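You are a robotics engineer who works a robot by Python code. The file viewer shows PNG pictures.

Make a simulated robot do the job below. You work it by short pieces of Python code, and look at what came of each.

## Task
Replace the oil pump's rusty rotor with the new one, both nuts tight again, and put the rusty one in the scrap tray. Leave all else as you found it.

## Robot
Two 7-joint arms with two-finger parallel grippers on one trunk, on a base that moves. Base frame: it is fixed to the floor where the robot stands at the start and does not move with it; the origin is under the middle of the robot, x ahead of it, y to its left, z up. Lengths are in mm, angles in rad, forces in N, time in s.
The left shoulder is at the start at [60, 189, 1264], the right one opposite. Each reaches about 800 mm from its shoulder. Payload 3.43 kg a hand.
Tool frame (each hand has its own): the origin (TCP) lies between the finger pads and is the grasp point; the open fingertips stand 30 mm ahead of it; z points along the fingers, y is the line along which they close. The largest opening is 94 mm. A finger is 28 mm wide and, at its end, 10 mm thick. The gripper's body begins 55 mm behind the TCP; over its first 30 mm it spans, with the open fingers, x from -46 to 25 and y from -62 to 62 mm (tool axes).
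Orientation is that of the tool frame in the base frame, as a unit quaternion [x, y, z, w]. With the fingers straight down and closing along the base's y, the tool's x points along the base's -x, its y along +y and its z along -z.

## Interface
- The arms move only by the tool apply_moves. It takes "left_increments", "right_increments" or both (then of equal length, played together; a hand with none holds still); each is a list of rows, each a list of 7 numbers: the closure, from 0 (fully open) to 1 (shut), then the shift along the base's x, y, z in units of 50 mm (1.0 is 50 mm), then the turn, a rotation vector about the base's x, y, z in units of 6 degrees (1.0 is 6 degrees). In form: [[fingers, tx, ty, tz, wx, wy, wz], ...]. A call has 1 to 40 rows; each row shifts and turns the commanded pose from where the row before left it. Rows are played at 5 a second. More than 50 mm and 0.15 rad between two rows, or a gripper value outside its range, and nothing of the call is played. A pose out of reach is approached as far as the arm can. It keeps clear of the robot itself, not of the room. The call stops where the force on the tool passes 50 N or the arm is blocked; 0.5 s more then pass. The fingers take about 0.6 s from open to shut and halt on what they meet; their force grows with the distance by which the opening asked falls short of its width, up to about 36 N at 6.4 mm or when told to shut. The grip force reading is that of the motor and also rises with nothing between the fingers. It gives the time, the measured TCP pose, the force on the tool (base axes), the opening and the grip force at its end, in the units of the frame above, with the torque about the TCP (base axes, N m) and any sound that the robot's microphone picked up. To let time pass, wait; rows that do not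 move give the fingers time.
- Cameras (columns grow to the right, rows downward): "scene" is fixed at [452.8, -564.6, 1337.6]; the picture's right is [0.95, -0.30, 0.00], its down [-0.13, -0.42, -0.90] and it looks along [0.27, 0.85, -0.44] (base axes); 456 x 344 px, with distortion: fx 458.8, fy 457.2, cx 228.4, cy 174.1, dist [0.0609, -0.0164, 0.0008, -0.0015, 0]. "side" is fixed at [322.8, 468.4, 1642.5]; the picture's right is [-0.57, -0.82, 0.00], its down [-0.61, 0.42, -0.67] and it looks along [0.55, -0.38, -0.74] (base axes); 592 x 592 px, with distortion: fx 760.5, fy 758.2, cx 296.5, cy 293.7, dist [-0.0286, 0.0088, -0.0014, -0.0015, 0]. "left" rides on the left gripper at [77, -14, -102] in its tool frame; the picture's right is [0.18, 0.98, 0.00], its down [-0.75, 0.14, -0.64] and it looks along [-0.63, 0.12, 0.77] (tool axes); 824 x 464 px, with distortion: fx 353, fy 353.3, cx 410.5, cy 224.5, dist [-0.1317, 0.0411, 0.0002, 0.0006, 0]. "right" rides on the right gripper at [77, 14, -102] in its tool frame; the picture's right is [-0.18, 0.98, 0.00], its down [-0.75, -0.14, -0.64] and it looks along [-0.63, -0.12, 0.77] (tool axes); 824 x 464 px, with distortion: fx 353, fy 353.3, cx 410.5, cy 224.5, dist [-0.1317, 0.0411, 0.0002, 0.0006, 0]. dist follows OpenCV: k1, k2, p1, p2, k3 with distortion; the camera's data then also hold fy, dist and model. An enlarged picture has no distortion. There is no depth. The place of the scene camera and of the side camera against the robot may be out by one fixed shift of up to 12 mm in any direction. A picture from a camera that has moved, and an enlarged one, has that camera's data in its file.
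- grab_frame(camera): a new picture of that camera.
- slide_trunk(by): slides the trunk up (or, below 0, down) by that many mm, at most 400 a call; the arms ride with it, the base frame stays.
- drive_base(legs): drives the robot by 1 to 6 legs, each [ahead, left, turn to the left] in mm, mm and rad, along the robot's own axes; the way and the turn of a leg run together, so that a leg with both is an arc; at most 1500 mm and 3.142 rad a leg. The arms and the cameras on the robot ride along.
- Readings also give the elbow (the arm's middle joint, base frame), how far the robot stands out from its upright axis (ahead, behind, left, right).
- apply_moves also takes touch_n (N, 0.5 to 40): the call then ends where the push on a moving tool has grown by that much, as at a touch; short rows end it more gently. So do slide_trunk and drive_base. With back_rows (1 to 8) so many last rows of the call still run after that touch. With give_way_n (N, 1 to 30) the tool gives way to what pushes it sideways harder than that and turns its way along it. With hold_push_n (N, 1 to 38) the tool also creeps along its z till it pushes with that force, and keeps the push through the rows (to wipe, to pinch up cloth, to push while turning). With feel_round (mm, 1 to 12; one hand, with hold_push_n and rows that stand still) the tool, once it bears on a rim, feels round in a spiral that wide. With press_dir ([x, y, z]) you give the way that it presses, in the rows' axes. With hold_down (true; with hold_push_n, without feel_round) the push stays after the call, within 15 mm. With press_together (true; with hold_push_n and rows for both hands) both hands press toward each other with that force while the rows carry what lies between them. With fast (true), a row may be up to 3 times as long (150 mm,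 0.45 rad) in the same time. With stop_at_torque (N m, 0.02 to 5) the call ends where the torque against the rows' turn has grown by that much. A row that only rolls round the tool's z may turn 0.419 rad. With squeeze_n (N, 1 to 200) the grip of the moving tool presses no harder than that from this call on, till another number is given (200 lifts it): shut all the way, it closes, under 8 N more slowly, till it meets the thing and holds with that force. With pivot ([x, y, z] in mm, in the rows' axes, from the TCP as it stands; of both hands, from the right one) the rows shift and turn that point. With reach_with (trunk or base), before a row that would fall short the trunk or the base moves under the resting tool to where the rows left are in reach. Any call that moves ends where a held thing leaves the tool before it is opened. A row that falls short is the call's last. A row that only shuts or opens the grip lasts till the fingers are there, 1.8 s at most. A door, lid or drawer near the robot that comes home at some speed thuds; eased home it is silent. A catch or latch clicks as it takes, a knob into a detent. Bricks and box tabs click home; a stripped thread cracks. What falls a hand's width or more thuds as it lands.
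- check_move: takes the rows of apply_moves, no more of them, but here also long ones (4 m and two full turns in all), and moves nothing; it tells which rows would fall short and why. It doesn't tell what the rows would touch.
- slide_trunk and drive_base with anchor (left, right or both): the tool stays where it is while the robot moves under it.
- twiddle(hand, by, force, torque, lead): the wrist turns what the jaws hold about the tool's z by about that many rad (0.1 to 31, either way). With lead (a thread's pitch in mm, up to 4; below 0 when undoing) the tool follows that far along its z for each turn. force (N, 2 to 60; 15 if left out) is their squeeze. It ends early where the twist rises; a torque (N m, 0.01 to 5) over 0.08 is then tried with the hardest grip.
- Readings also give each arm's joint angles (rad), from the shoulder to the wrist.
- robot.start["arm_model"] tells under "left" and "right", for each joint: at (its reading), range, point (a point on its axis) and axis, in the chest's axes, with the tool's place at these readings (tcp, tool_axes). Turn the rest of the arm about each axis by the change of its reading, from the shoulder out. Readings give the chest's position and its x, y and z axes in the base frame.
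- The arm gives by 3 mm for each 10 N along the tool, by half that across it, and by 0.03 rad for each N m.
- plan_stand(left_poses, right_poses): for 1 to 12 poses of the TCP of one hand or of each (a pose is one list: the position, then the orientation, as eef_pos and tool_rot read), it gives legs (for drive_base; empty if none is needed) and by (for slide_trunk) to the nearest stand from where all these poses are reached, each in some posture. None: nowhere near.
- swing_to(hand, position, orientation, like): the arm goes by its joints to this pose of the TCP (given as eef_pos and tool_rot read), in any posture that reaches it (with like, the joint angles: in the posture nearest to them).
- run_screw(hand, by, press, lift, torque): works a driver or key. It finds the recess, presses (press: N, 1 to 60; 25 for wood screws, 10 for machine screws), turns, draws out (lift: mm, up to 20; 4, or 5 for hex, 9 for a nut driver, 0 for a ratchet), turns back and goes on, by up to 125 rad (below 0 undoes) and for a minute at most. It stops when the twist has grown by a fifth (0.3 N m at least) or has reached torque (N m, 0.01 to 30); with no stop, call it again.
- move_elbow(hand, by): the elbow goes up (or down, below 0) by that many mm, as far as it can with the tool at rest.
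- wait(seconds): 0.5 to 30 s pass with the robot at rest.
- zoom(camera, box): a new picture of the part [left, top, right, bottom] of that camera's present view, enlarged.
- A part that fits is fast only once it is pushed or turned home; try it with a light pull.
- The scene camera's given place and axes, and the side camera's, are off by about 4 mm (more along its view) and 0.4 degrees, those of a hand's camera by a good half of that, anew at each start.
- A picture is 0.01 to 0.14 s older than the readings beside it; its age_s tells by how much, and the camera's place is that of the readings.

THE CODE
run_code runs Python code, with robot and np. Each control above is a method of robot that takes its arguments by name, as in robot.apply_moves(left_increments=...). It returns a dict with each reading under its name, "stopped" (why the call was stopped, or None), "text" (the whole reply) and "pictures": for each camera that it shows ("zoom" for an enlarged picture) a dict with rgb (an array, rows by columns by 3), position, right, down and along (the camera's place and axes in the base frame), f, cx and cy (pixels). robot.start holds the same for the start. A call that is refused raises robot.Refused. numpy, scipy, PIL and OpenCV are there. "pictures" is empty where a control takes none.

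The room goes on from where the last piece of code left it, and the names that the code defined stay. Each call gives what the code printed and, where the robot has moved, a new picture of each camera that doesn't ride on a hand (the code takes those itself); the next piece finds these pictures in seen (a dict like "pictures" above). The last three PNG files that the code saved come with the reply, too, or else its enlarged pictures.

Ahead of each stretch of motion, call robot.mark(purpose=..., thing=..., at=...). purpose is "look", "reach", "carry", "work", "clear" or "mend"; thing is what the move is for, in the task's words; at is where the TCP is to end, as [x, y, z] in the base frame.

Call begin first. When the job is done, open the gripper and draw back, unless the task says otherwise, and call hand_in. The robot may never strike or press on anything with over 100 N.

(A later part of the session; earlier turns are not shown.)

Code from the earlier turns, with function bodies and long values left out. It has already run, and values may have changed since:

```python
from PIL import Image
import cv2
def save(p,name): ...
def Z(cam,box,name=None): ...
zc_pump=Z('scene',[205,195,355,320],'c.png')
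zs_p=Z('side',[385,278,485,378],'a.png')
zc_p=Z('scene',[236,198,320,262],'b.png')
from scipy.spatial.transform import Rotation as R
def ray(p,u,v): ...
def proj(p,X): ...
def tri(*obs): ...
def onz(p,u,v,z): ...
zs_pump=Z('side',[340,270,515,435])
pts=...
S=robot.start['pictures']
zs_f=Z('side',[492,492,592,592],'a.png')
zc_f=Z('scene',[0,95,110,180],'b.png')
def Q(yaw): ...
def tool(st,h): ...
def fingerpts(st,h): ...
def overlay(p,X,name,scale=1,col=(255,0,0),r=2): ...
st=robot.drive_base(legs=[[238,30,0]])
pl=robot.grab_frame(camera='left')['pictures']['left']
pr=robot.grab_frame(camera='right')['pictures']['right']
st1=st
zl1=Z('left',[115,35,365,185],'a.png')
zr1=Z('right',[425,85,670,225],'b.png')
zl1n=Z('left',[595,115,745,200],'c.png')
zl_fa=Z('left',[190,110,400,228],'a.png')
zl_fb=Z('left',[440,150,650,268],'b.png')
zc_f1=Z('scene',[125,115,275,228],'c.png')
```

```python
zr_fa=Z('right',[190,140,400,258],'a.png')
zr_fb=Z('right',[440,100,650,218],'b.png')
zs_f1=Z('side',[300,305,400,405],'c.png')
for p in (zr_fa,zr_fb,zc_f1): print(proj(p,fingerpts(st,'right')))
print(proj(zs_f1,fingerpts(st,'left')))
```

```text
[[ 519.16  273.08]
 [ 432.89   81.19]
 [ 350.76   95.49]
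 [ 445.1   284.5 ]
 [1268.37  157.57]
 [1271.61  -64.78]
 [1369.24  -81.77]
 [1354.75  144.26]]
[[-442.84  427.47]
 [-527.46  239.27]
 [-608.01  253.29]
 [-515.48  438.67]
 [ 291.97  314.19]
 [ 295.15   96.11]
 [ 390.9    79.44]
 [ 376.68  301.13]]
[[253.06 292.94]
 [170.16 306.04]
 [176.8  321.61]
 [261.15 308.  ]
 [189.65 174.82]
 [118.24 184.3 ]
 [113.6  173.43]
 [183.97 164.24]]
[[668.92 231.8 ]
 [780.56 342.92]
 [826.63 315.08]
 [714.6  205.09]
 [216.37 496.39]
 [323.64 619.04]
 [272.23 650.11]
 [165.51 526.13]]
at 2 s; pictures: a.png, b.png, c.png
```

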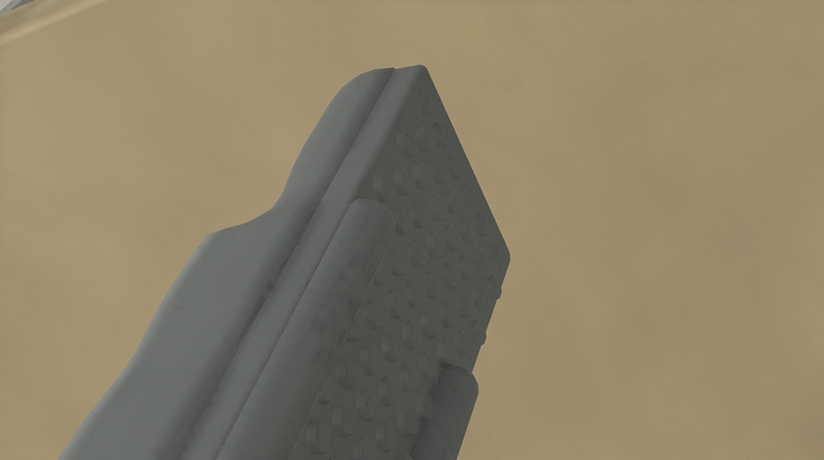

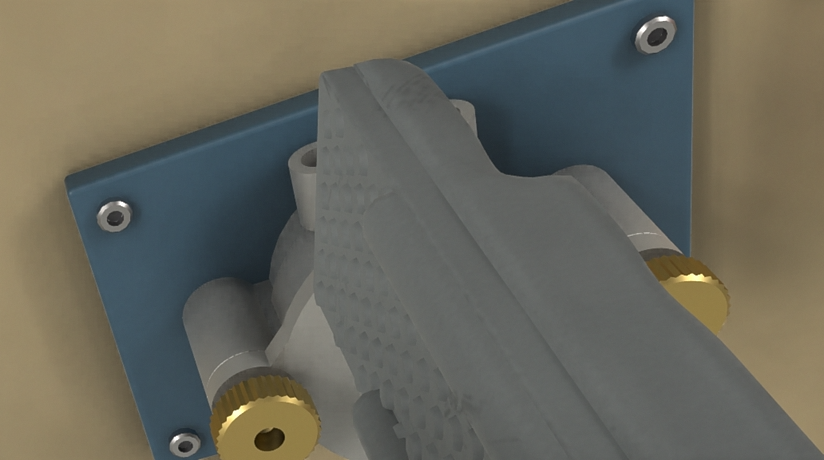

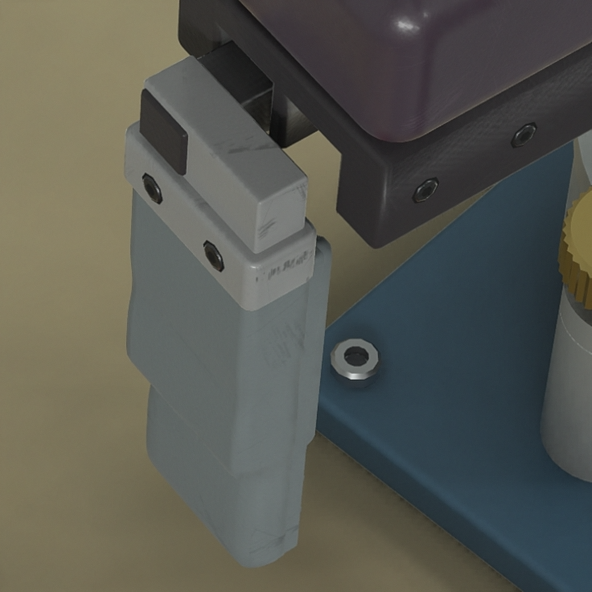

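```python
from scipy.optimize import least_squares
st0=robot.start
OBS=[]  # (cam, pic, state, kind, key, u, v, sigma_px)
def ob(cam,p,s,key,u,v,sig=1.0): OBS.append((cam,{k:x for k,x in p.items() if k!='rgb'},s,key,u,v,sig))
for k,o in pts.items():
    sg=2.5 if k.startswith('corn') else 1.0
    ob('side',o[0][0],st0,k,*o[0][1:],sg);ob('scene',o[1][0],st0,k,*o[1][1:],sg)
ob('side',zs_pump,st0,'scrD',67.5,338.5);ob('side',zs_f1,st1,'scrD',356,356)
for k,u,v in (('nutR',144,351),('shaft',301,382),('scrB',117,109),('scrA',627,108),('scrD',677,388)): ob('left',zl1,st1,k,u,v)
ob('left',zl_fa,st1,'scrD',537,205);ob('left',zl1n,st1,'new',540,382,2)
for k,u,v in (('nutR',278,421),('scrB',149,236),('scrA',602,84),('scrC',208,427)): ob('right',zr1,st1,k,u,v)
for cam,p,s,h,l in (('side',zs_f,st0,'left',[('fs',-1,1,352,218),('fs',1,1,447,317)]),
 ('scene',zc_f,st0,'left',[('fs',1,-1,179.5,102.5),('fs',-1,-1,227.5,98),('tip',-1,1,283,194)]),
 ('scene',zc_f1,st1,'right',[('fs',1,-1,233,101),('fs',-1,-1,281.5,95),('tip',1,1,150,184)]),
 ('side',zs_f1,st1,'left',[('fs',-1,1,152,188),('fs',1,1,213,256),('tip',1,1,298,546),('b1',1,1,426,190),('b2',1,1,524,135)]),
 ('left',zl_fa,st1,'left',[('tip',-1,-1,473,290),('tip',1,-1,473,77)]),('left',zl_fb,st1,'left',[('tip',-1,1,247,245),('tip',1,1,332,64)]),
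 ('right',zr_fa,st1,'right',[('tip',-1,-1,511,258),('tip',1,-1,425,64)]),('right',zr_fb,st1,'right',[('tip',-1,1,314,291),('tip',1,1,320,71)]),
 ('left',pl,st1,'left',[('b1',1,-1,234.5,296),('b2',1,-1,329.5,309),('b2',1,1,544.5,332),('b1',1,1,618,338.5)]),
 ('right',pr,st1,'right',[('b1',1,-1,196,333),('b2',1,-1,275,326),('b2',1,1,512,300.5),('b1',1,1,616,286)])):
    for k,sx,sy,u,v in l: ob(cam,p,s,(h,k,sx,sy),u,v,2.0 if k=='tip' else 1.2)
CAMS=['scene','side','left','right']
def corr(cam,p,s,c):
    q=dict(p);A=np.stack([p['right'],p['down'],p['along']],1)
    q['position']=np.array(p['position'])+A@c[cam][:3]+(c['shift'] if cam in('scene','side') else 0)
    B=A@R.from_rotvec(np.radians(c[cam][3:])).as_matrix()
    q['right'],q['down'],q['along']=B.T
    return q
G0=np.array([8,16,-42,13.5,0.5,30,20,43,25,-60.]);GS=np.array([3,6,10,.7,.7,.5,10,10,10,10.])
def toolpt(g,s,key):
    h,k,sx,sy=key;o=s[h+'_opening']/2;P,Rr=tool(s,h)
    X={'fs':[sx*g[0],sy*(o+g[1]),g[2]],'tip':[sx*g[3],sy*(o+g[4]),g[5]],'b1':[g[6],sy*g[7],g[9]],'b2':[g[6],sy*g[8],g[9]]}[k]
    return P+Rr.apply(X)
EXTRA=[]
def BA(verbose=True):
    global C,G,PT
    keys=sorted({o[3] for o in OBS if isinstance(o[3],str)})
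    X0=[]
    for k in keys: X0.append(tri(*[(o[1],o[4],o[5]) for o in OBS if o[3]==k])[0])
    def un(x):
        c={n:x[6*i:6*i+6] for i,n in enumerate(CAMS)};c['shift']=x[24:27]
        return c,x[27:37],dict(zip(keys,x[37:].reshape(-1,3)))
    def res(x):
        c,g,P=un(x);r=[]
        for cam,p,s,k,u,v,sg in OBS:
            X=P[k] if isinstance(k,str) else toolpt(g,s,k)
            r+=list((proj(corr(cam,p,s,c),X)[0]-[u,v])/sg)
        for n in CAMS:
            f=1 if n in('scene','side') else .6
            r+=list(c[n]/(f*np.array([3,3,5,.3,.3,.3])))
        r+=list(c['shift']/6)+list((g-G0)/GS)
        zz=[P['scr'+a][2] for a in 'ABCD'];r+=list((zz-np.mean(zz))/.1)
        for e in EXTRA: r+=list(np.atleast_1d(e(P)))
        return np.array(r)
    x0=np.r_[np.zeros(27),G0,np.ravel(X0)]
    sol=least_squares(res,x0,method='lm');C,G,PT=un(sol.x)
    sd=np.sqrt(np.diag(np.linalg.inv(sol.jac.T@sol.jac)));_,_,SD=un(sd)
    if verbose:
        print('cost',sol.cost,len(sol.fun)-len(x0));print(C);print(G)
        for k in keys: print(k,PT[k],SD[k])
        for i,o in enumerate(OBS):
            e=sol.fun[2*i:2*i+2]
            if np.abs(e).max()>2: print('  big',o[0],o[3],e)
BA()
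def CC(cam,p): return corr(cam,p,None,C)
```

```text
cost 29.390277436839174 96
{'scene': array([-2.76, -0.56, -1.77, -0.24, -0.02,  0.41]), 'side': array([-1.16,  0.27,  1.99, -0.38,  0.28, -0.46]), 'left': array([-1.52, -1.63, -2.75,  0.35, -0.13, -0.18]), 'right': array([-0.78,  2.13,  2.98,  0.13,  0.05, -0.03]), 'shift': array([-7.38,  5.28,  0.29])}
[  7.49  17.13 -48.93  13.75   0.88  30.05  23.54  39.5   21.74 -63.75]
boss [697.83   0.43 941.76] [0.44 0.37 0.76]
cornA [622.99  77.26 870.38] [0.98 1.03 1.64]
cornB [655.58 -98.18 870.71] [0.99 1.04 1.47]
cornC [771.2  -76.07 871.17] [1.17 1.08 1.58]
new [658.02 427.31 934.37] [0.44 0.39 0.84]
nutL [687.95  53.51 939.73] [0.42 0.35 0.76]
nutR [707.7  -52.49 939.85] [0.44 0.35 0.77]
scrA [636.12  68.13 875.37] [0.44 0.33 0.83]
scrB [664.69 -85.   875.38] [0.49 0.41 0.83]
scrC [758.63 -67.52 875.37] [0.63 0.47 0.84]
scrD [730.2   85.78 875.36] [0.53 0.3  0.84]
shaft [697.71   1.02 959.32] [0.41 0.34 0.74]
at 2 s; pictures: none, as the robot has not moved
```

```python
def circ(c,r,z,n=90):
    t=np.linspace(0,2*np.pi,n,endpoint=False);return np.stack([c[0]+r*np.cos(t),c[1]+r*np.sin(t),np.full(n,z)],1)
def zat(p,u,v,c,r):
    # height where pixel ray hits near side of vertical cylinder
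    o,d=ray(p,u,v);e=o[:2]-np.array(c[:2]);a=d[:2]@d[:2];b=2*e@d[:2];cc=e@e-r*r
    t=(-b-np.sqrt(b*b-4*a*cc))/(2*a);return o[2]+t*d[2]
nL,nR,bo=PT['nutL'],PT['nutR'],PT['boss']
X=np.vstack([circ(n,r,z) for n in(nL,nR) for r,z in((15,938.8),(15,927.8),(9,921.8),(13,913.8),(4.3,939.8))]+[circ(bo,14,941.8),circ(bo,14,921.8)])
overlay(CC('side',zs_p),X,'a.png',2,r=1);overlay(CC('scene',zc_p),X,'b.png',2.5,r=1)
Image.fromarray(zc_p['rgb']).resize((1140,867),Image.BICUBIC).save('c.png')
print(tri((CC('side',zs_pump),274,556),(CC('scene',zc_pump),56,153)),tri((CC('side',zs_pump),565,270),(CC('scene',zc_pump),211,332)))
```

```text
(array([622.88,  76.27, 860.93]), [0.86, 0.86]) (array([655.35, -99.58, 861.8 ]), [0.16, 0.16])
at 2 s; pictures: a.png, b.png, c.png
```

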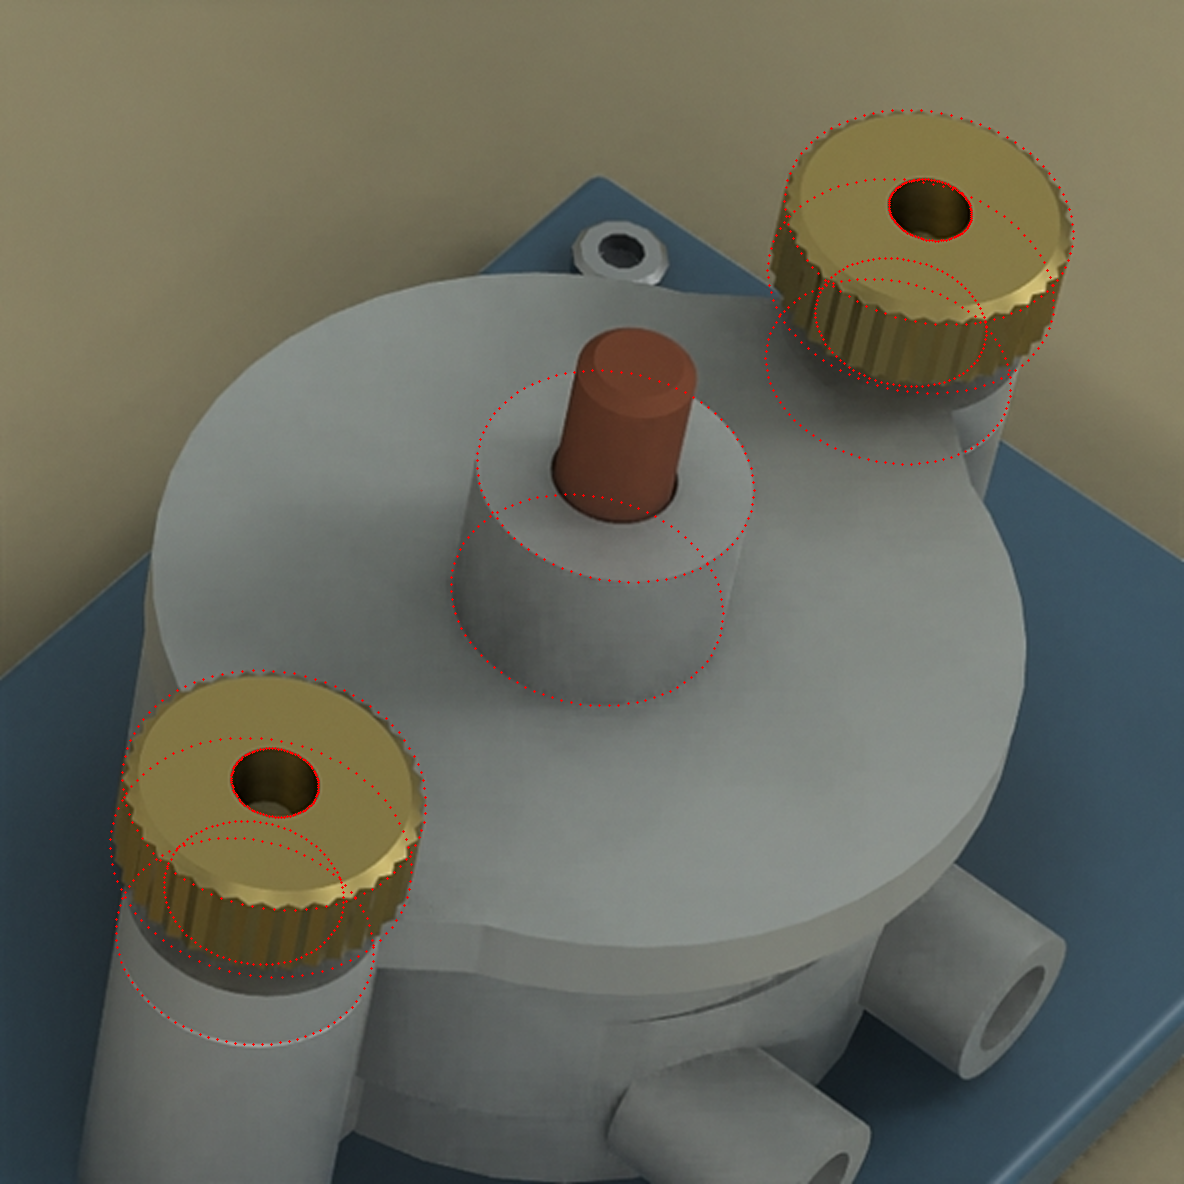

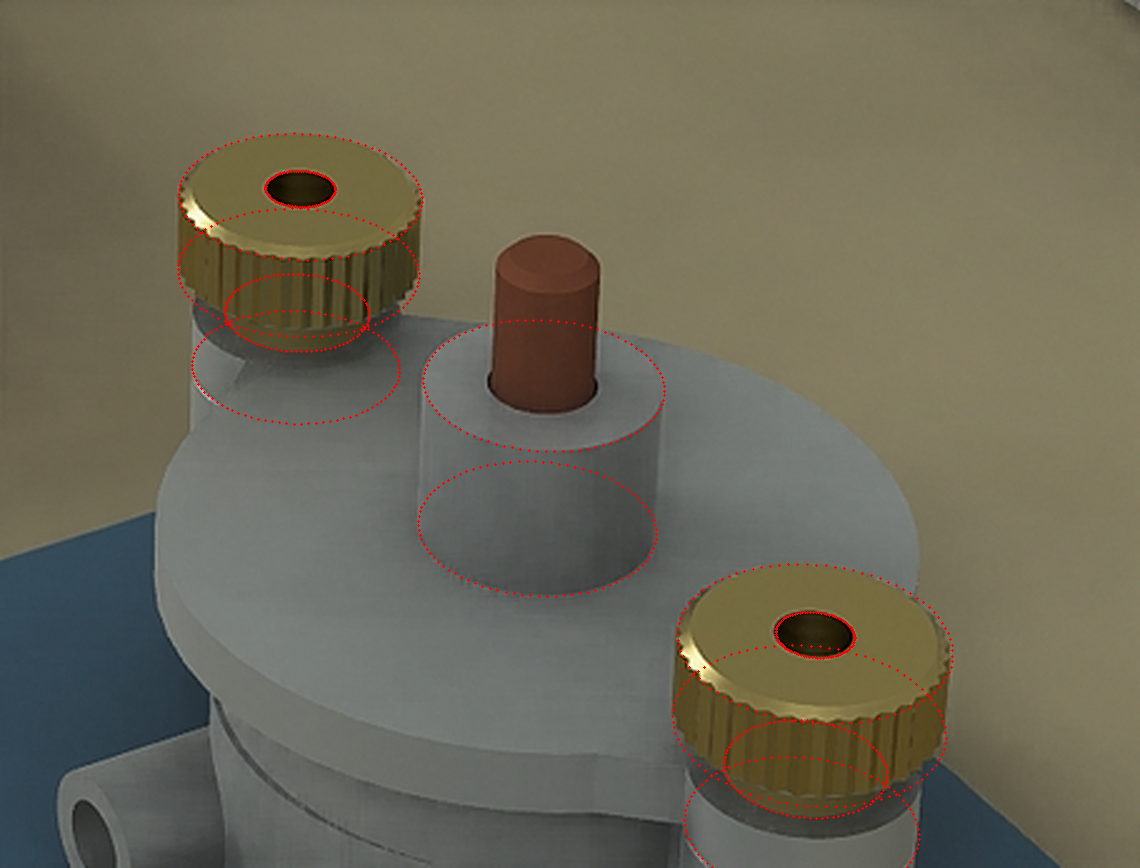

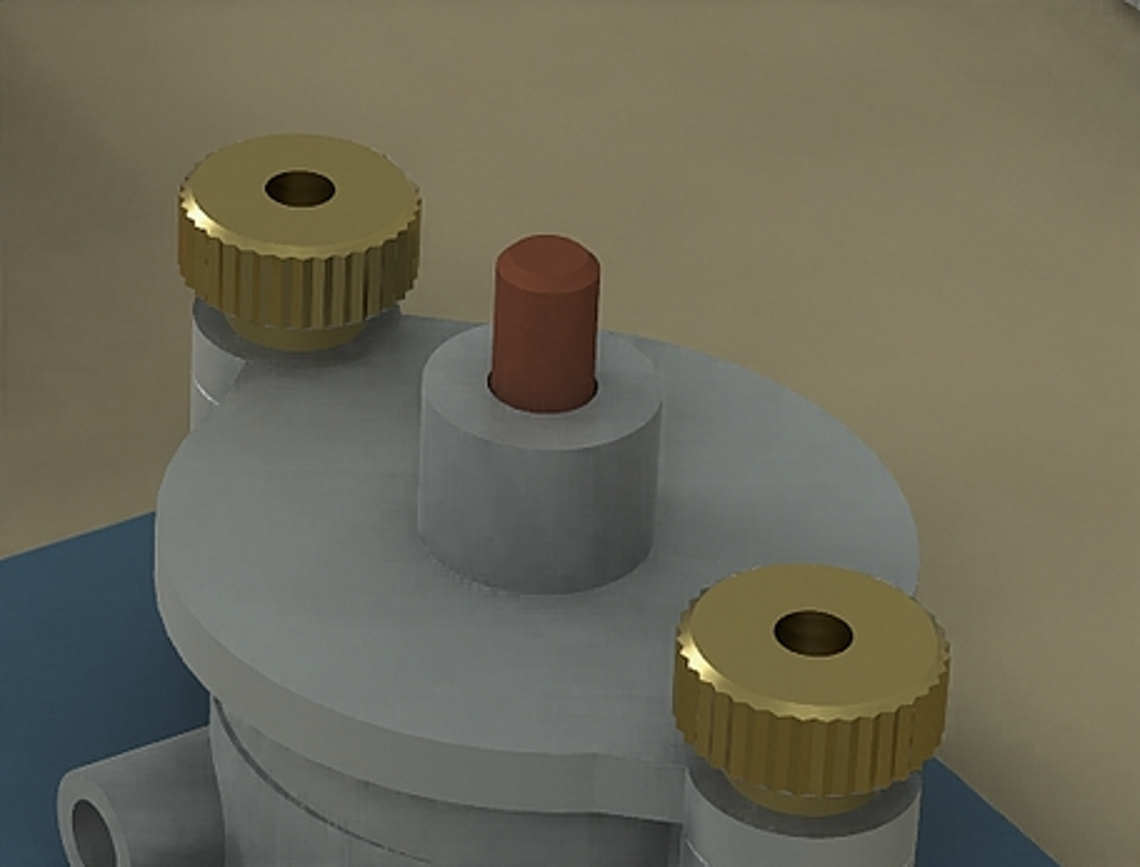

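```python
from scipy.spatial.transform import Slerp
def RY(yaw): return R.from_euler('z',yaw,degrees=True)*R.from_quat([0,1,0,0])
def clo(w): return float(np.clip(1-w/94,0,1))
CMD={h:[*tool(st,h),0.0] for h in('left','right')}
def sync(h): CMD[h][0],CMD[h][1]=tool(st,h)
def curve(P,rad=40):
    P=[np.array(p,float) for p in P];out=[P[0]]
    for a,b,c in zip(P,P[1:],P[2:]):
        la,lc=np.linalg.norm(a-b),np.linalg.norm(c-b)
        p0=b+(a-b)/la*min(rad,la/2);p1=b+(c-b)/lc*min(rad,lc/2)
        out+=[(1-t)**2*p0+2*t*(1-t)*b+t*t*p1 for t in np.linspace(0,1,20)]
    out.append(P[-1]);out=np.array(out)
    s=np.r_[0,np.cumsum(np.linalg.norm(np.diff(out,axis=0),axis=1))];return out,s
def plan(h,way,rot=None,grip=None,n=None,v=36,rad=40,rspan=(0,1),gspan=(0,.7)):
    P0,R0,g0=CMD[h];rot=R0 if rot is None else rot;grip=g0 if grip is None else grip
    c,s=curve([P0]+list(way),rad);rv=(rot*R0.inv()).as_rotvec()
    if n is None: n=int(np.ceil(max(3,1.5*s[-1]/v,1.5*np.linalg.norm(rv)/.14/(rspan[1]-rspan[0]))))
    t=np.linspace(0,1,n+1);e=lambda t:3*t*t-2*t**3
    sp=lambda a:np.clip((t-a[0])/(a[1]-a[0]),0,1)
    X=np.stack([np.interp(e(t)*s[-1],s,c[:,i]) for i in range(3)],1)
    w=np.diff(e(sp(rspan)))[:,None]*rv/np.radians(6);g=g0+(grip-g0)*sp(gspan)[1:]
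    return np.c_[g,np.diff(X,axis=0)/50,w].tolist()
def still(h,n,g=None): return [[CMD[h][2] if g is None else g,0,0,0,0,0,0]]*n
def show(hs=('left','right')):
    print('t',st['t'],'stopped:',st['stopped'])
    for h in hs:
        P,Rr=tool(st,h);e=(Rr*RY(0).inv()).as_euler('zyx',degrees=True)
        print(' ',h,P,'yaw,ty,tx',e,'cmd',CMD[h][0],'F',st[h+'_ft_force'],'T',st[h+'_wrist_torque'],'open',st[h+'_opening'],'gf',st[h+'_grasp_force'],'j',st[h+'_joint angles'])
    for l in st['text'].split('\n'):
        if not l.startswith(('t:','left_','right_','trunk tr','robot x','stands','chest')): print('  >',l)
def run(left=None,right=None,**kw):
    global st
    a={}
    if left is not None and right is not None:
        n=max(len(left),len(right))
        left=left+[[left[-1][0],0,0,0,0,0,0]]*(n-len(left));right=right+[[right[-1][0],0,0,0,0,0,0]]*(n-len(right))
    for h,r in(('left',left),('right',right)):
        if r is not None: a[h+'_increments']=r
    st=robot.apply_moves(**a,**kw)
    for h,r in(('left',left),('right',right)):
        if r is None: continue
        for row in r:
            CMD[h][0]=CMD[h][0]+50*np.array(row[1:4]);CMD[h][1]=R.from_rotvec(np.radians(6)*np.array(row[4:]))*CMD[h][1]
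        CMD[h][2]=r[-1][0]
        if st['stopped'] or 'hold_push_n' in kw or 'give_way_n' in kw: sync(h)
    show([h for h,r in(('left',left),('right',right)) if r is not None]);return st
def grab(h,name=None):
    p=robot.grab_frame(camera=h)['pictures'][h]
    if name: save(p,name)
    return p
rows=plan('left',[[688,53.5,1010],[688,53.5,980]],RY(0),clo(44))
print(robot.check_move(left_increments=rows)['text'])
robot.mark(purpose='reach',thing='left nut',at=[688,53.5,956])
run(left=rows)
st2=st;pl2=grab('left','a.png')
zc2=Z('scene',[220,180,300,240]);overlay(CC('scene',zc2),fingerpts(st,'left'),'b.png',2)
zs2=Z('side',[360,280,460,380]);overlay(CC('side',zs2),fingerpts(st,'left'),'c.png')
```

```text
every row is in reach
t 5.2 stopped: None
  left [686.7  51.3 979.7] yaw,ty,tx [-0.    0.11  0.46] cmd [688.   53.5 980. ] F [-0.6, 0.2, 0.5] T [-0.02, -0.01, 0.01] open 43.6 gf 0.1 j [-0.4, 0.78, 0.375, 1.501, -0.012, 0.487, 0.412]
  > left joints allow a turn about the tool's z of: [3.316, -2.618]
at 5 s; pictures: scene, side, a.png, b.png, c.png
```

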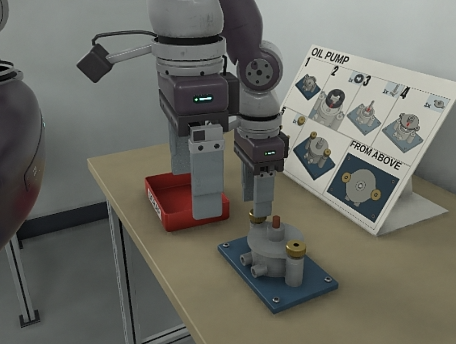

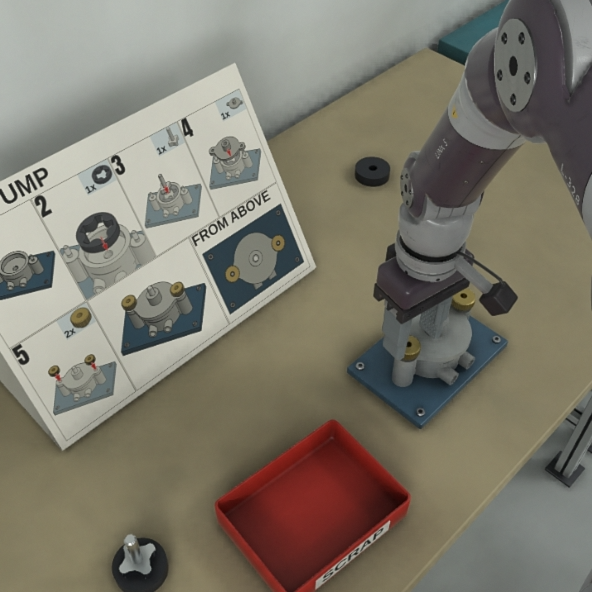

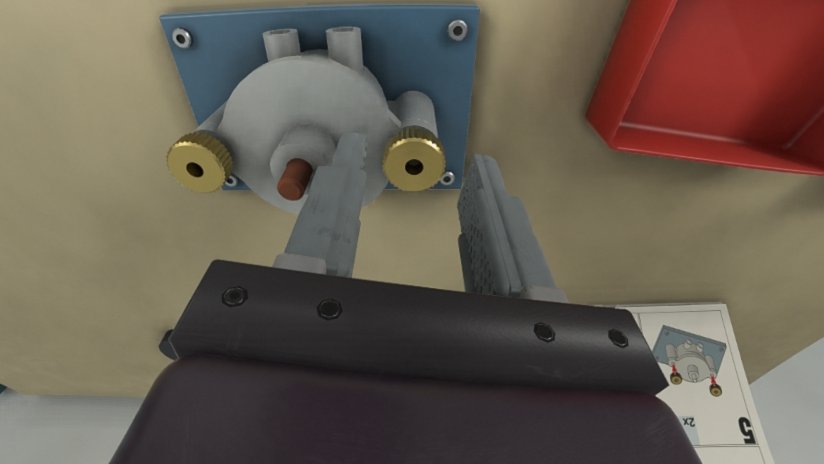

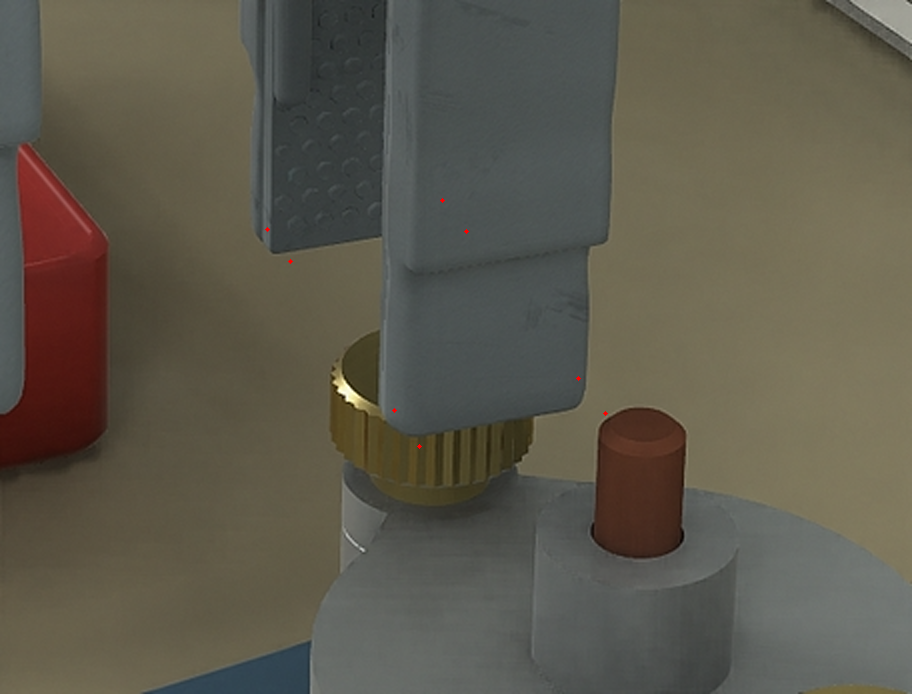

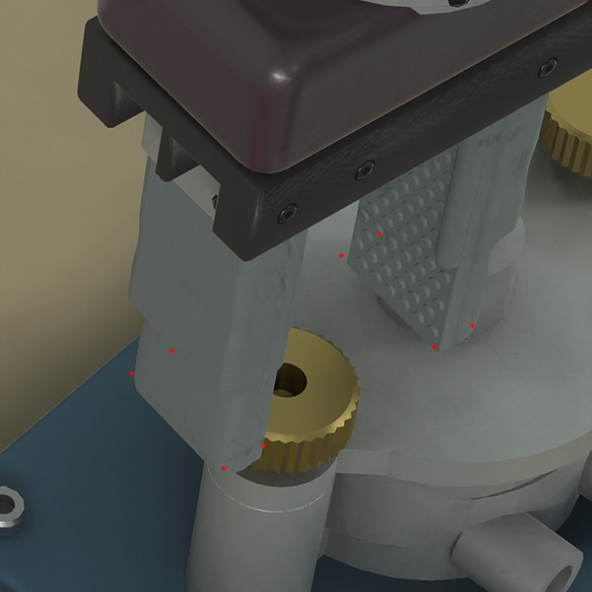

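```python
zl2=Z('left',[150,15,500,212],'a.png')
zl2b=Z('left',[330,115,500,211],'b.png')
zc2b=Z('scene',[220,135,300,195],'c.png')
for k in PT: print(k,proj(CC('left',zl2),PT[k]),proj(CC('left',zl2b),PT[k]))
print(robot.grab_frame(camera='left')['text'])
P,Rr=tool(st2,'left');print(Rr.inv().apply(zl2['position']-P));P,Rr=tool(st1,'left');print(Rr.inv().apply(zl1['position']-P))
P,Rr=tool(st0,'left');print(Rr.inv().apply(S['left']['position']-P))
P,Rr=tool(st0,'right');print(Rr.inv().apply(S['right']['position']-P));P,Rr=tool(st1,'right');print(Rr.inv().apply(zr1['position']-P))
print(st2['left_tool_rot'],st2['left_eef_pos'])
```

```text
boss [[384.41 361.88]] [[-125.33  245.67]]
cornA [[780.12  -6.02]] [[ 757.4  -575.04]]
cornB [[ 32.94 -10.01]] [[-909.36 -583.92]]
cornC [[206.31 405.39]] [[-522.63  342.74]]
new [[2067.73  485.08]] [[3629.76  520.49]]
nutL [[633.74 358.04]] [[430.87 237.1 ]]
nutR [[139.54 356.62]] [[-671.58  233.93]]
scrA [[730.34  51.27]] [[ 646.35 -447.23]]
scrB [[90.99 48.46]] [[-779.87 -453.49]]
scrC [[222.21 384.83]] [[-487.16  296.86]]
scrD [[700.46 386.76]] [[579.71 301.17]]
shaft [[366.17 406.93]] [[-166.01  346.17]]
taken
[  75.8   -14.19 -101.57]
[  76.48  -14.66 -102.82]
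[  75.6   -15.   -102.02]
[  77.51   14.8  -102.75]
[  77.13   14.85 -101.85]
[0.0, 1.0, 0.004, -0.001] [686.7, 51.3, 979.7]
at 5 s; pictures: a.png, b.png, c.png
```

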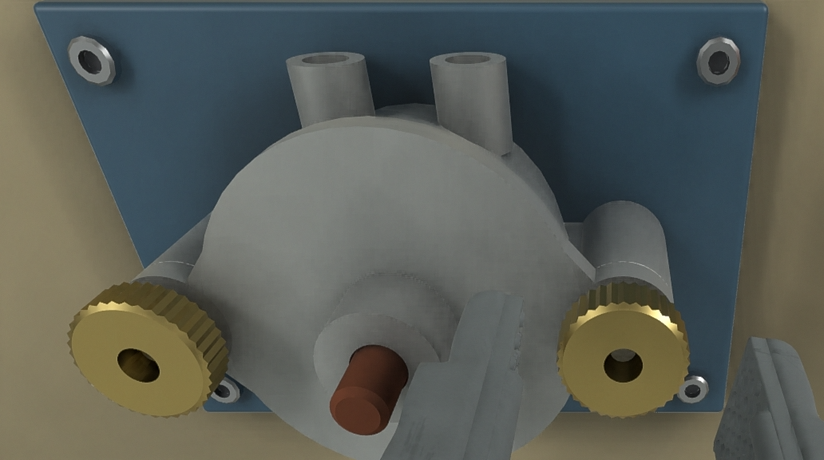

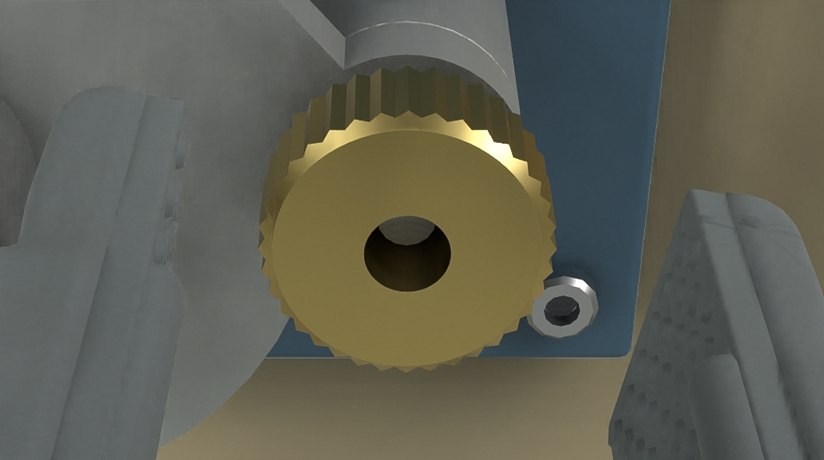

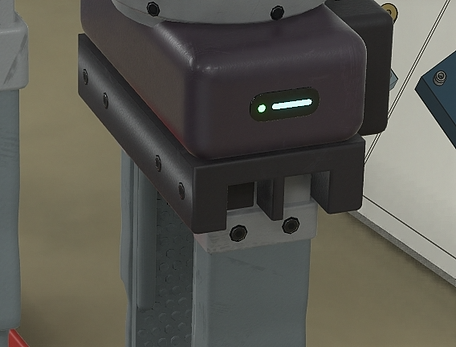

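```python
NOM={}
for h,p,s,pos in(('left',pl,st1,[76,-14.6,-102.1]),('right',pr,st1,[77.3,14.8,-102.3])):
    P,Rr=tool(s,h);NOM[h]=(np.array(pos),Rr.inv().as_matrix()@np.stack([p['right'],p['down'],p['along']],1))
def fproj(p,X):
    X=np.asarray(X)-p['position'];z=X@p['along'];x=X@p['right']/z;y=X@p['down']/z
    if 'dist' in p:
        k1,k2,p1,p2,k3=p['dist'];r=x*x+y*y;m=1+k1*r+k2*r*r
        x,y=x*m+2*p1*x*y+p2*(r+2*x*x),y*m+p1*(r+2*y*y)+2*p2*x*y
    return np.stack([p['f']*x+p['cx'],p.get('fy',p['f'])*y+p['cy']],-1)
def rod(v): return cv2.Rodrigues(np.radians(np.asarray(v,float)))[0]
_tc={}
def truetool(s,h,D):
    k=(s['t'],h)
    if k not in _tc: P,Rr=tool(s,h);_tc[k]=(P,Rr.as_matrix())
    P,M=_tc[k];d=D.get(k,np.zeros(6));return P+d[:3],rod(d[3:])@M
def corr2(cam,p,s,c,D):
    q=dict(p)
    if cam in('scene','side'):
        A=np.stack([p['right'],p['down'],p['along']],1);q['position']=np.array(p['position'])+A@c[cam][:3]+c['shift']
    else:
        P,M=truetool(s,cam,D);A=M@NOM[cam][1];q['position']=P+M@NOM[cam][0]+A@c[cam][:3]
    q['right'],q['down'],q['along']=(A@rod(c[cam][3:])).T;return q
def toolpt(g,s,key,D):
    h,k,sx,sy=key;o=s[h+'_opening']/2;P,M=truetool(s,h,D)
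    X={'fs':[sx*g[0],sy*(o+g[1]),g[2]],'tip':[sx*g[3],sy*(o+g[4]),g[5]],'b1':[g[6],sy*g[7],g[9]],'b2':[g[6],sy*g[8],g[9]]}[k]
    return P+M@X
DD={};DS=np.array([1.5,1.5,1.2,.25,.25,.35])
def BA(verbose=True):
    global C,G,PT,DD,SDD
    keys=sorted({o[3] for o in OBS if isinstance(o[3],str)})
    sk=sorted({(o[2]['t'],o[0]) for o in OBS if o[0] in NOM}|{(o[2]['t'],o[3][0]) for o in OBS if not isinstance(o[3],str)})
    X0=[PT[k] if k in PT else tri(*[(o[1],o[4],o[5]) for o in OBS if o[3]==k])[0] for k in keys];m=37+3*len(keys)
    def un(x):
        c={n:x[6*i:6*i+6] for i,n in enumerate(CAMS)};c['shift']=x[24:27]
        return c,x[27:37],dict(zip(keys,x[37:m].reshape(-1,3))),dict(zip(sk,x[m:].reshape(-1,6)))
    def res(x):
        c,g,P,D=un(x);r=[]
        for cam,p,s,k,u,v,sg in OBS:
            X=P[k] if isinstance(k,str) else toolpt(g,s,k,D)
            r+=list((fproj(corr2(cam,p,s,c,D),X)-[u,v])/sg)
        for n in CAMS: r+=list(c[n]/((1 if n in('scene','side') else .6)*np.array([3,3,5,.3,.3,.3])))
        r+=list(c['shift']/6)+list((g-G0)/GS)
        for k in sk: r+=list(D[k]/DS)
        zz=[P['scr'+a][2] for a in 'ABCD'];r+=list((zz-np.mean(zz))/.05)
        for e in EXTRA: r+=list(np.atleast_1d(e(P)))
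        return np.array(r)
    x0=np.r_[np.concatenate([C[n] for n in CAMS]),C['shift'],G,np.ravel(X0),np.concatenate([DD.get(k,np.zeros(6)) for k in sk])]
    sol=least_squares(res,x0,method='lm',xtol=1e-6,ftol=1e-6);C,G,PT,DD=un(sol.x)
    sd=np.sqrt(np.diag(np.linalg.inv(sol.jac.T@sol.jac)));_,_,SD,SDD=un(sd)
    print('cost',sol.cost,len(sol.fun)-len(x0))
    if verbose:
        print(C);print(G)
        for k in keys: print(k,PT[k])
        for k in sk: print(k,DD[k])
    for i,o in enumerate(OBS):
        e=sol.fun[2*i:2*i+2]
        if np.abs(e).max()>2.3: print('  big',o[0],o[2]['t'],o[3],e)
def CC(cam,p,s=None): return corr2(cam,p,s,C,DD)
for k,u,v in(('nutR',138.5,365),('scrB',90,62),('scrA',718,62),('shaft',355.5,415)): ob('left',zl2,st2,k,u,v,1.5 if k=='shaft' else 1)
for k,u,v in(('nutL',407.5,254),('scrD',562,311)): ob('left',zl2b,st2,k,u,v)
for k,sx,sy,u,v in(('tip',1,-1,185,99),('tip',1,1,692,188),('tip',-1,1,609,428)): ob('left',zl2b,st2,('left',k,sx,sy),u,v,2.5)
for k,sx,sy,u,v in(('b1',1,1,288,213.5),('b2',1,1,365,169.5),('b2',1,-1,547.5,67),('tip',1,-1,441,351),('tip',-1,-1,348,263),('tip',1,1,262,456)): ob('side',zs2,st2,('left',k,sx,sy),u,v,2 if k=='tip' else 1.2)
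for k,sx,sy,u,v in(('fs',1,-1,239,233.5),('fs',-1,-1,291,225.5),('b1',1,1,84,76),('b2',1,1,104.5,100.5),('b2',1,-1,157.5,163),('b1',1,-1,180.5,190.5)): ob('scene',zc2b,st2,('left',k,sx,sy),u,v,1.2)
ob('scene',zc2,st2,('left','tip',1,1),137,127,2)
BA()
P,M=truetool(st2,'left',DD);print(P,(R.from_matrix(M)*RY(0).inv()).as_rotvec(degrees=True),'nut-P',PT['nutL']-P)
```

```text
cost 27.491948177550274 140
{'scene': array([-1.43,  0.11, -3.32, -0.09,  0.04,  0.3 ]), 'side': array([-0.82,  1.13, -1.34, -0.19,  0.04, -0.15]), 'left': array([-1.1 , -2.26, -4.02,  0.02, -0.28, -0.14]), 'right': array([-0.67,  1.39,  2.97, -0.1 , -0.02,  0.06]), 'shift': array([-8.78,  2.79,  0.12])}
[  7.53  16.53 -48.53  13.81   1.01  30.01  24.42  39.38  21.64 -64.11]
boss [699.57  -0.58 941.46]
cornA [624.88  76.97 869.61]
cornB [657.48 -99.25 869.49]
cornC [773.64 -77.3  870.64]
new [660.15 428.11 935.  ]
nutL [689.73  52.73 939.54]
nutR [709.41 -53.65 939.5 ]
scrA [637.96  67.55 874.71]
scrB [666.5  -86.02 874.71]
scrC [760.98 -68.6  874.71]
scrD [732.8   85.18 874.72]
shaft [699.43  -0.25 959.08]
(0.0, 'left') [-0.58  0.21 -0.52  0.02 -0.07 -0.05]
(2.4, 'left') [ 0.83 -0.47  0.47  0.12  0.08  0.07]
(2.4, 'right') [ 1.06 -0.73 -0.4   0.    0.09  0.07]
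(5.2, 'left') [-0.76  0.81  0.44 -0.12 -0.1   0.09]
  big left 5.2 shaft [ 2.39 -0.11]
[685.94  52.11 980.14] [0.34 0.01 0.09] nut-P [  3.79   0.61 -40.6 ]
at 5 s; pictures: none, as the robot has not moved
```

```python
CMD['left'][0]=P.copy();CMD['left'][1]=R.from_matrix(M)
nL,nR=PT['nutL'].copy(),PT['nutR'].copy()
run(left=plan('left',[[nL[0],nL[1],968],[nL[0],nL[1],956]],RY(0),n=4))
st3=st
zl3=Z('left',[100,0,520,236],'a.png')
zc3=Z('scene',[220,152,300,230],'b.png')
zs3=Z('side',[360,290,460,390],'c.png')
```

```text
t 6.4 stopped: None
  left [689.4  54.1 956.3] yaw,ty,tx [ 0.    0.23 -0.  ] cmd [689.73  52.73 956.  ] F [-0.5, 0.7, -0.1] T [0.04, 0.0, 0.01] open 43.6 gf 0.0 j [-0.391, 0.845, 0.38, 1.454, 0.007, 0.463, 0.387]
  > left joints allow a turn about the tool's z of: [3.316, -2.618]
at 6 s; pictures: scene, side, a.png, b.png, c.png
```

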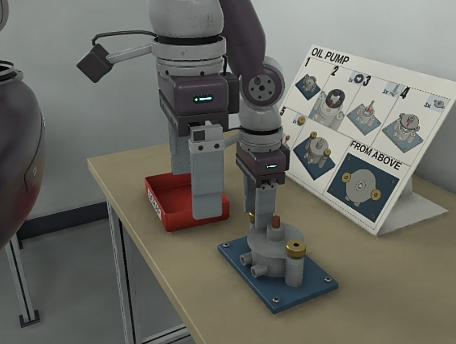

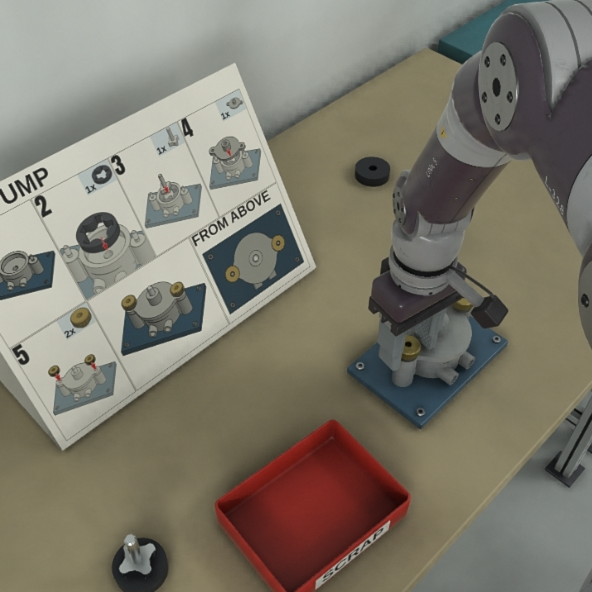

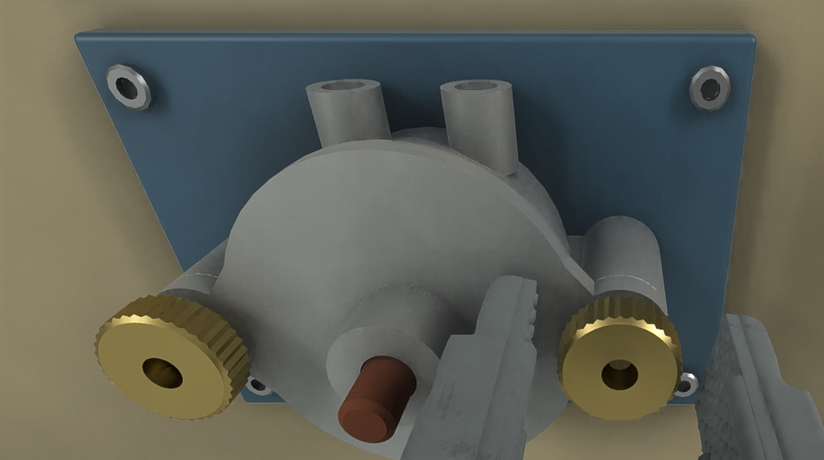

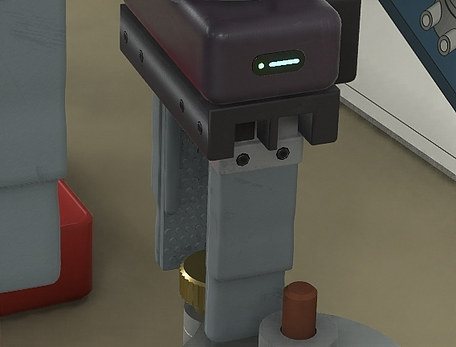

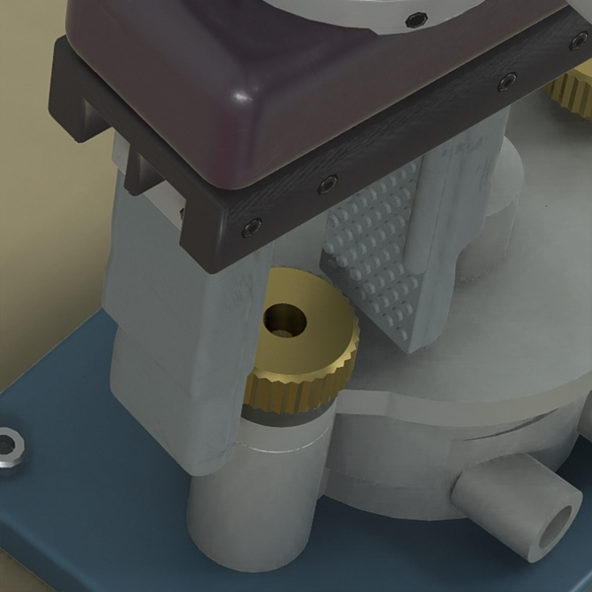

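```python
for k,u,v in(('nutR',162.5,373),('nutL',619.5,374.5),('scrB',126,88.5),('scrA',710,89),('shaft',364.5,421.5)): ob('left',zl3,st3,k,u,v,2 if k=='shaft' else 1)
for k,sx,sy,u,v in(('b1',1,1,252.5,228),('b2',1,1,328,184.5),('b2',1,-1,507.5,82.5),('b1',1,-1,579,41),('tip',1,-1,410,354)): ob('side',zs3,st3,('left',k,sx,sy),u,v,2 if k=='tip' else 1.2)
for k,sx,sy,u,v in(('fs',1,-1,243,159.5),('fs',-1,-1,282.5,153),('b1',1,1,125,38),('b2',1,1,140.5,57),('b2',1,-1,181.5,106),('b1',1,-1,199,127)): ob('scene',zc3,st3,('left',k,sx,sy),u,v,1.2)
BA(False)
def rep(s,h,key=None):
    P,M=truetool(s,h,DD);print('true',h,P,(R.from_matrix(M)*RY(0).inv()).as_euler('zyx',degrees=True),'D',DD.get((s['t'],h)),(key,PT[key]-P) if key else '');return P,M
P,M=rep(st3,'left','nutL')
```

```text
cost 31.336179636466838 172
true left [689.6   53.47 956.79] [ 0.08  0.25 -0.06] D [ 0.2  -0.63  0.49 -0.06  0.02  0.08] ('nutL', array([  0.21,  -0.52, -17.51]))
at 6 s; pictures: none, as the robot has not moved
```

```python
robot.mark(purpose='work',thing='left nut',at=[690,53,958])
st=robot.twiddle(hand='left',by=-6.28,force=20,torque=1.0,lead=-1.5)
show(['left']);st4=st
zl4=Z('left',[100,0,520,236],'a.png')
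zc4=Z('scene',[220,152,300,230],'b.png')
zs4=Z('side',[360,290,460,390],'c.png')
```

```text
t 23.3 stopped: None
  left [689.5  53.2 960.6] yaw,ty,tx [ 0.46  0.23 -0.8 ] cmd [689.73  52.73 956.  ] F [0.3, -0.1, 0.3] T [-0.01, -0.02, -0.01] open 44.8 gf 0.1 j [-0.384, 0.794, 0.469, 1.401, 0.031, 0.473, 0.365]
  > fingers rolled: -6.283
  > strokes: 4
at 23 s; pictures: scene, side, a.png, b.png, c.png
```

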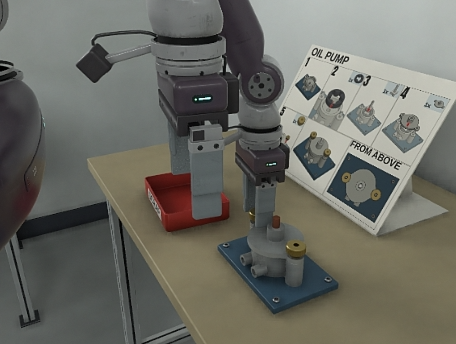

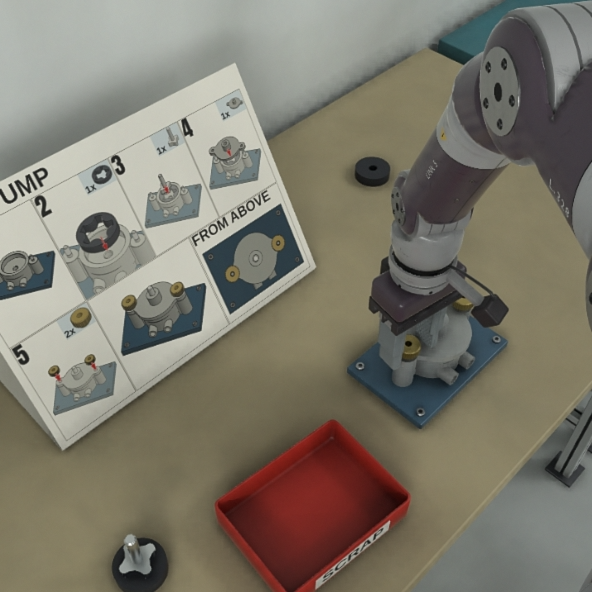

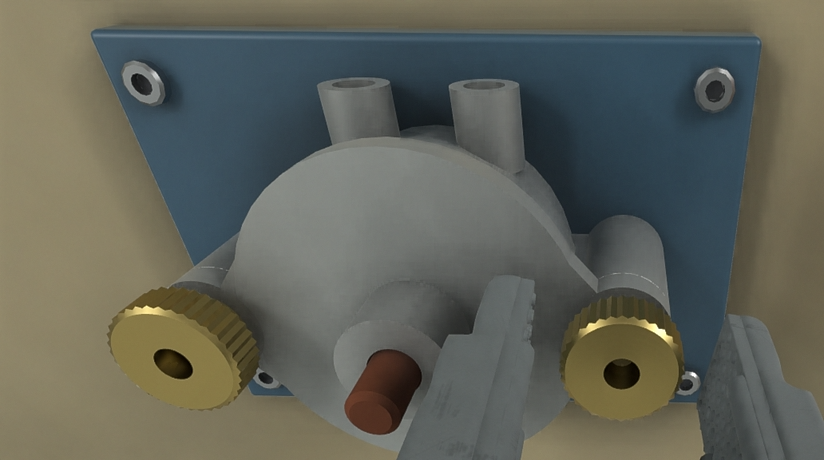

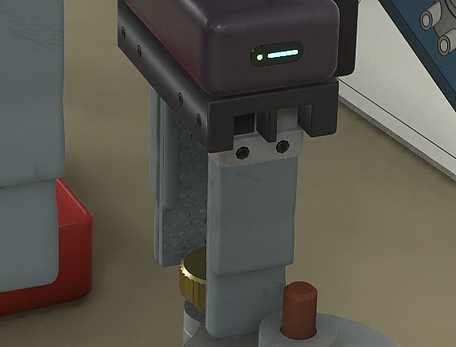

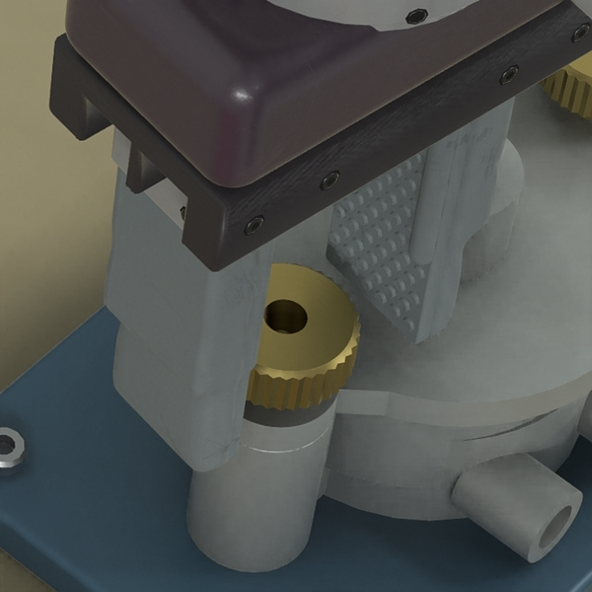

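```python
def holec(p,u,v,r,dbg=None):
    # fit ellipse to the dark hole's edge round (u,v), rough radius r
    g=cv2.GaussianBlur(p['rgb'].astype(np.float32).mean(2),(0,0),.8);from scipy.ndimage import map_coordinates as mc
    E=[];rr=np.arange(.55*r,1.45*r,.1)
    for a in np.linspace(0,2*np.pi,72,endpoint=False):
        pr_=mc(g,[v+rr*np.sin(a),u+rr*np.cos(a)],order=1);d=np.gradient(cv2.GaussianBlur(pr_[None],(0,0),5)[0]);i=d.argmax();E.append((u+rr[i]*np.cos(a),v+rr[i]*np.sin(a)))
    E=np.array(E,np.float32)
    for it in range(4):
        (cx,cy),(A,B),an=cv2.fitEllipse(E);c,s=np.cos(np.radians(an)),np.sin(np.radians(an));d=E-[cx,cy]
        e=np.abs(np.hypot((d@[c,s])/A*2,(d@[-s,c])/B*2)-1);E=E[e<=max(np.percentile(e,90),.02)]
    return np.array([cx,cy])
a=holec(zs3,285,320,20);b=holec(zs4,286,316,20);pc=CC('side',zs3)
dz=fproj(pc,PT['nutL']+[0,0,1])-fproj(pc,PT['nutL']);print(a,b,fproj(pc,PT['nutL']),dz,(b-a)@dz/(dz@dz))
for k,u,v in(('nutR',173.5,364),('scrB',141.5,84.5),('scrA',714.5,91)): ob('left',zl4,st4,k,u,v)
for k,sx,sy,u,v in(('b1',1,1,254.5,225),('b2',1,1,330.5,180),('b2',1,-1,510,75),('b1',1,-1,581,32.5)): ob('side',zs4,st4,('left',k,sx,sy),u,v,1.2)
for k,sx,sy,u,v in(('fs',1,-1,243,152.5),('fs',-1,-1,282.5,146.5),('b1',1,1,123,33),('b2',1,1,138.5,51.5),('b2',1,-1,180,100),('b1',1,-1,198,121)): ob('scene',zc4,st4,('left',k,sx,sy),u,v,1.2)
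BA(False);P,M=rep(st4,'left','nutL')
```

```text
[284.5  320.17] [285.2  316.25] [284.5  320.31] [ 0.56 -3.1 ] 1.2654078775892041
cost 33.00836971953251 198
true left [689.18  53.08 959.4 ] [ 0.43  0.2  -0.79] D [-0.32 -0.12 -1.2   0.01 -0.02 -0.03] ('nutL', array([  0.67,  -0.11, -19.81]))
at 23 s; pictures: none, as the robot has not moved
```

```python
robot.mark(purpose='work',thing='left nut',at=[690,53,964])
st=robot.twiddle(hand='left',by=-18.85,force=15,lead=-1.25)
show(['left']);st5=st
zl5=Z('left',[100,0,520,236],'a.png')
zc5=Z('scene',[220,152,300,230],'b.png')
zs5=Z('side',[360,290,460,390],'c.png')
```

```text
t 69.9 stopped: None
  left [690.2  53.  963.6] yaw,ty,tx [ 1.03 -0.36 -1.37] cmd [689.73  52.73 956.  ] F [1.0, -0.4, 0.6] T [-0.02, 0.04, 0.02] open 45.0 gf 0.0 j [-0.382, 0.74, 0.552, 1.356, 0.042, 0.478, 0.365]
  > fingers rolled: -18.85
  > strokes: 8
at 70 s; pictures: scene, side, a.png, b.png, c.png
```

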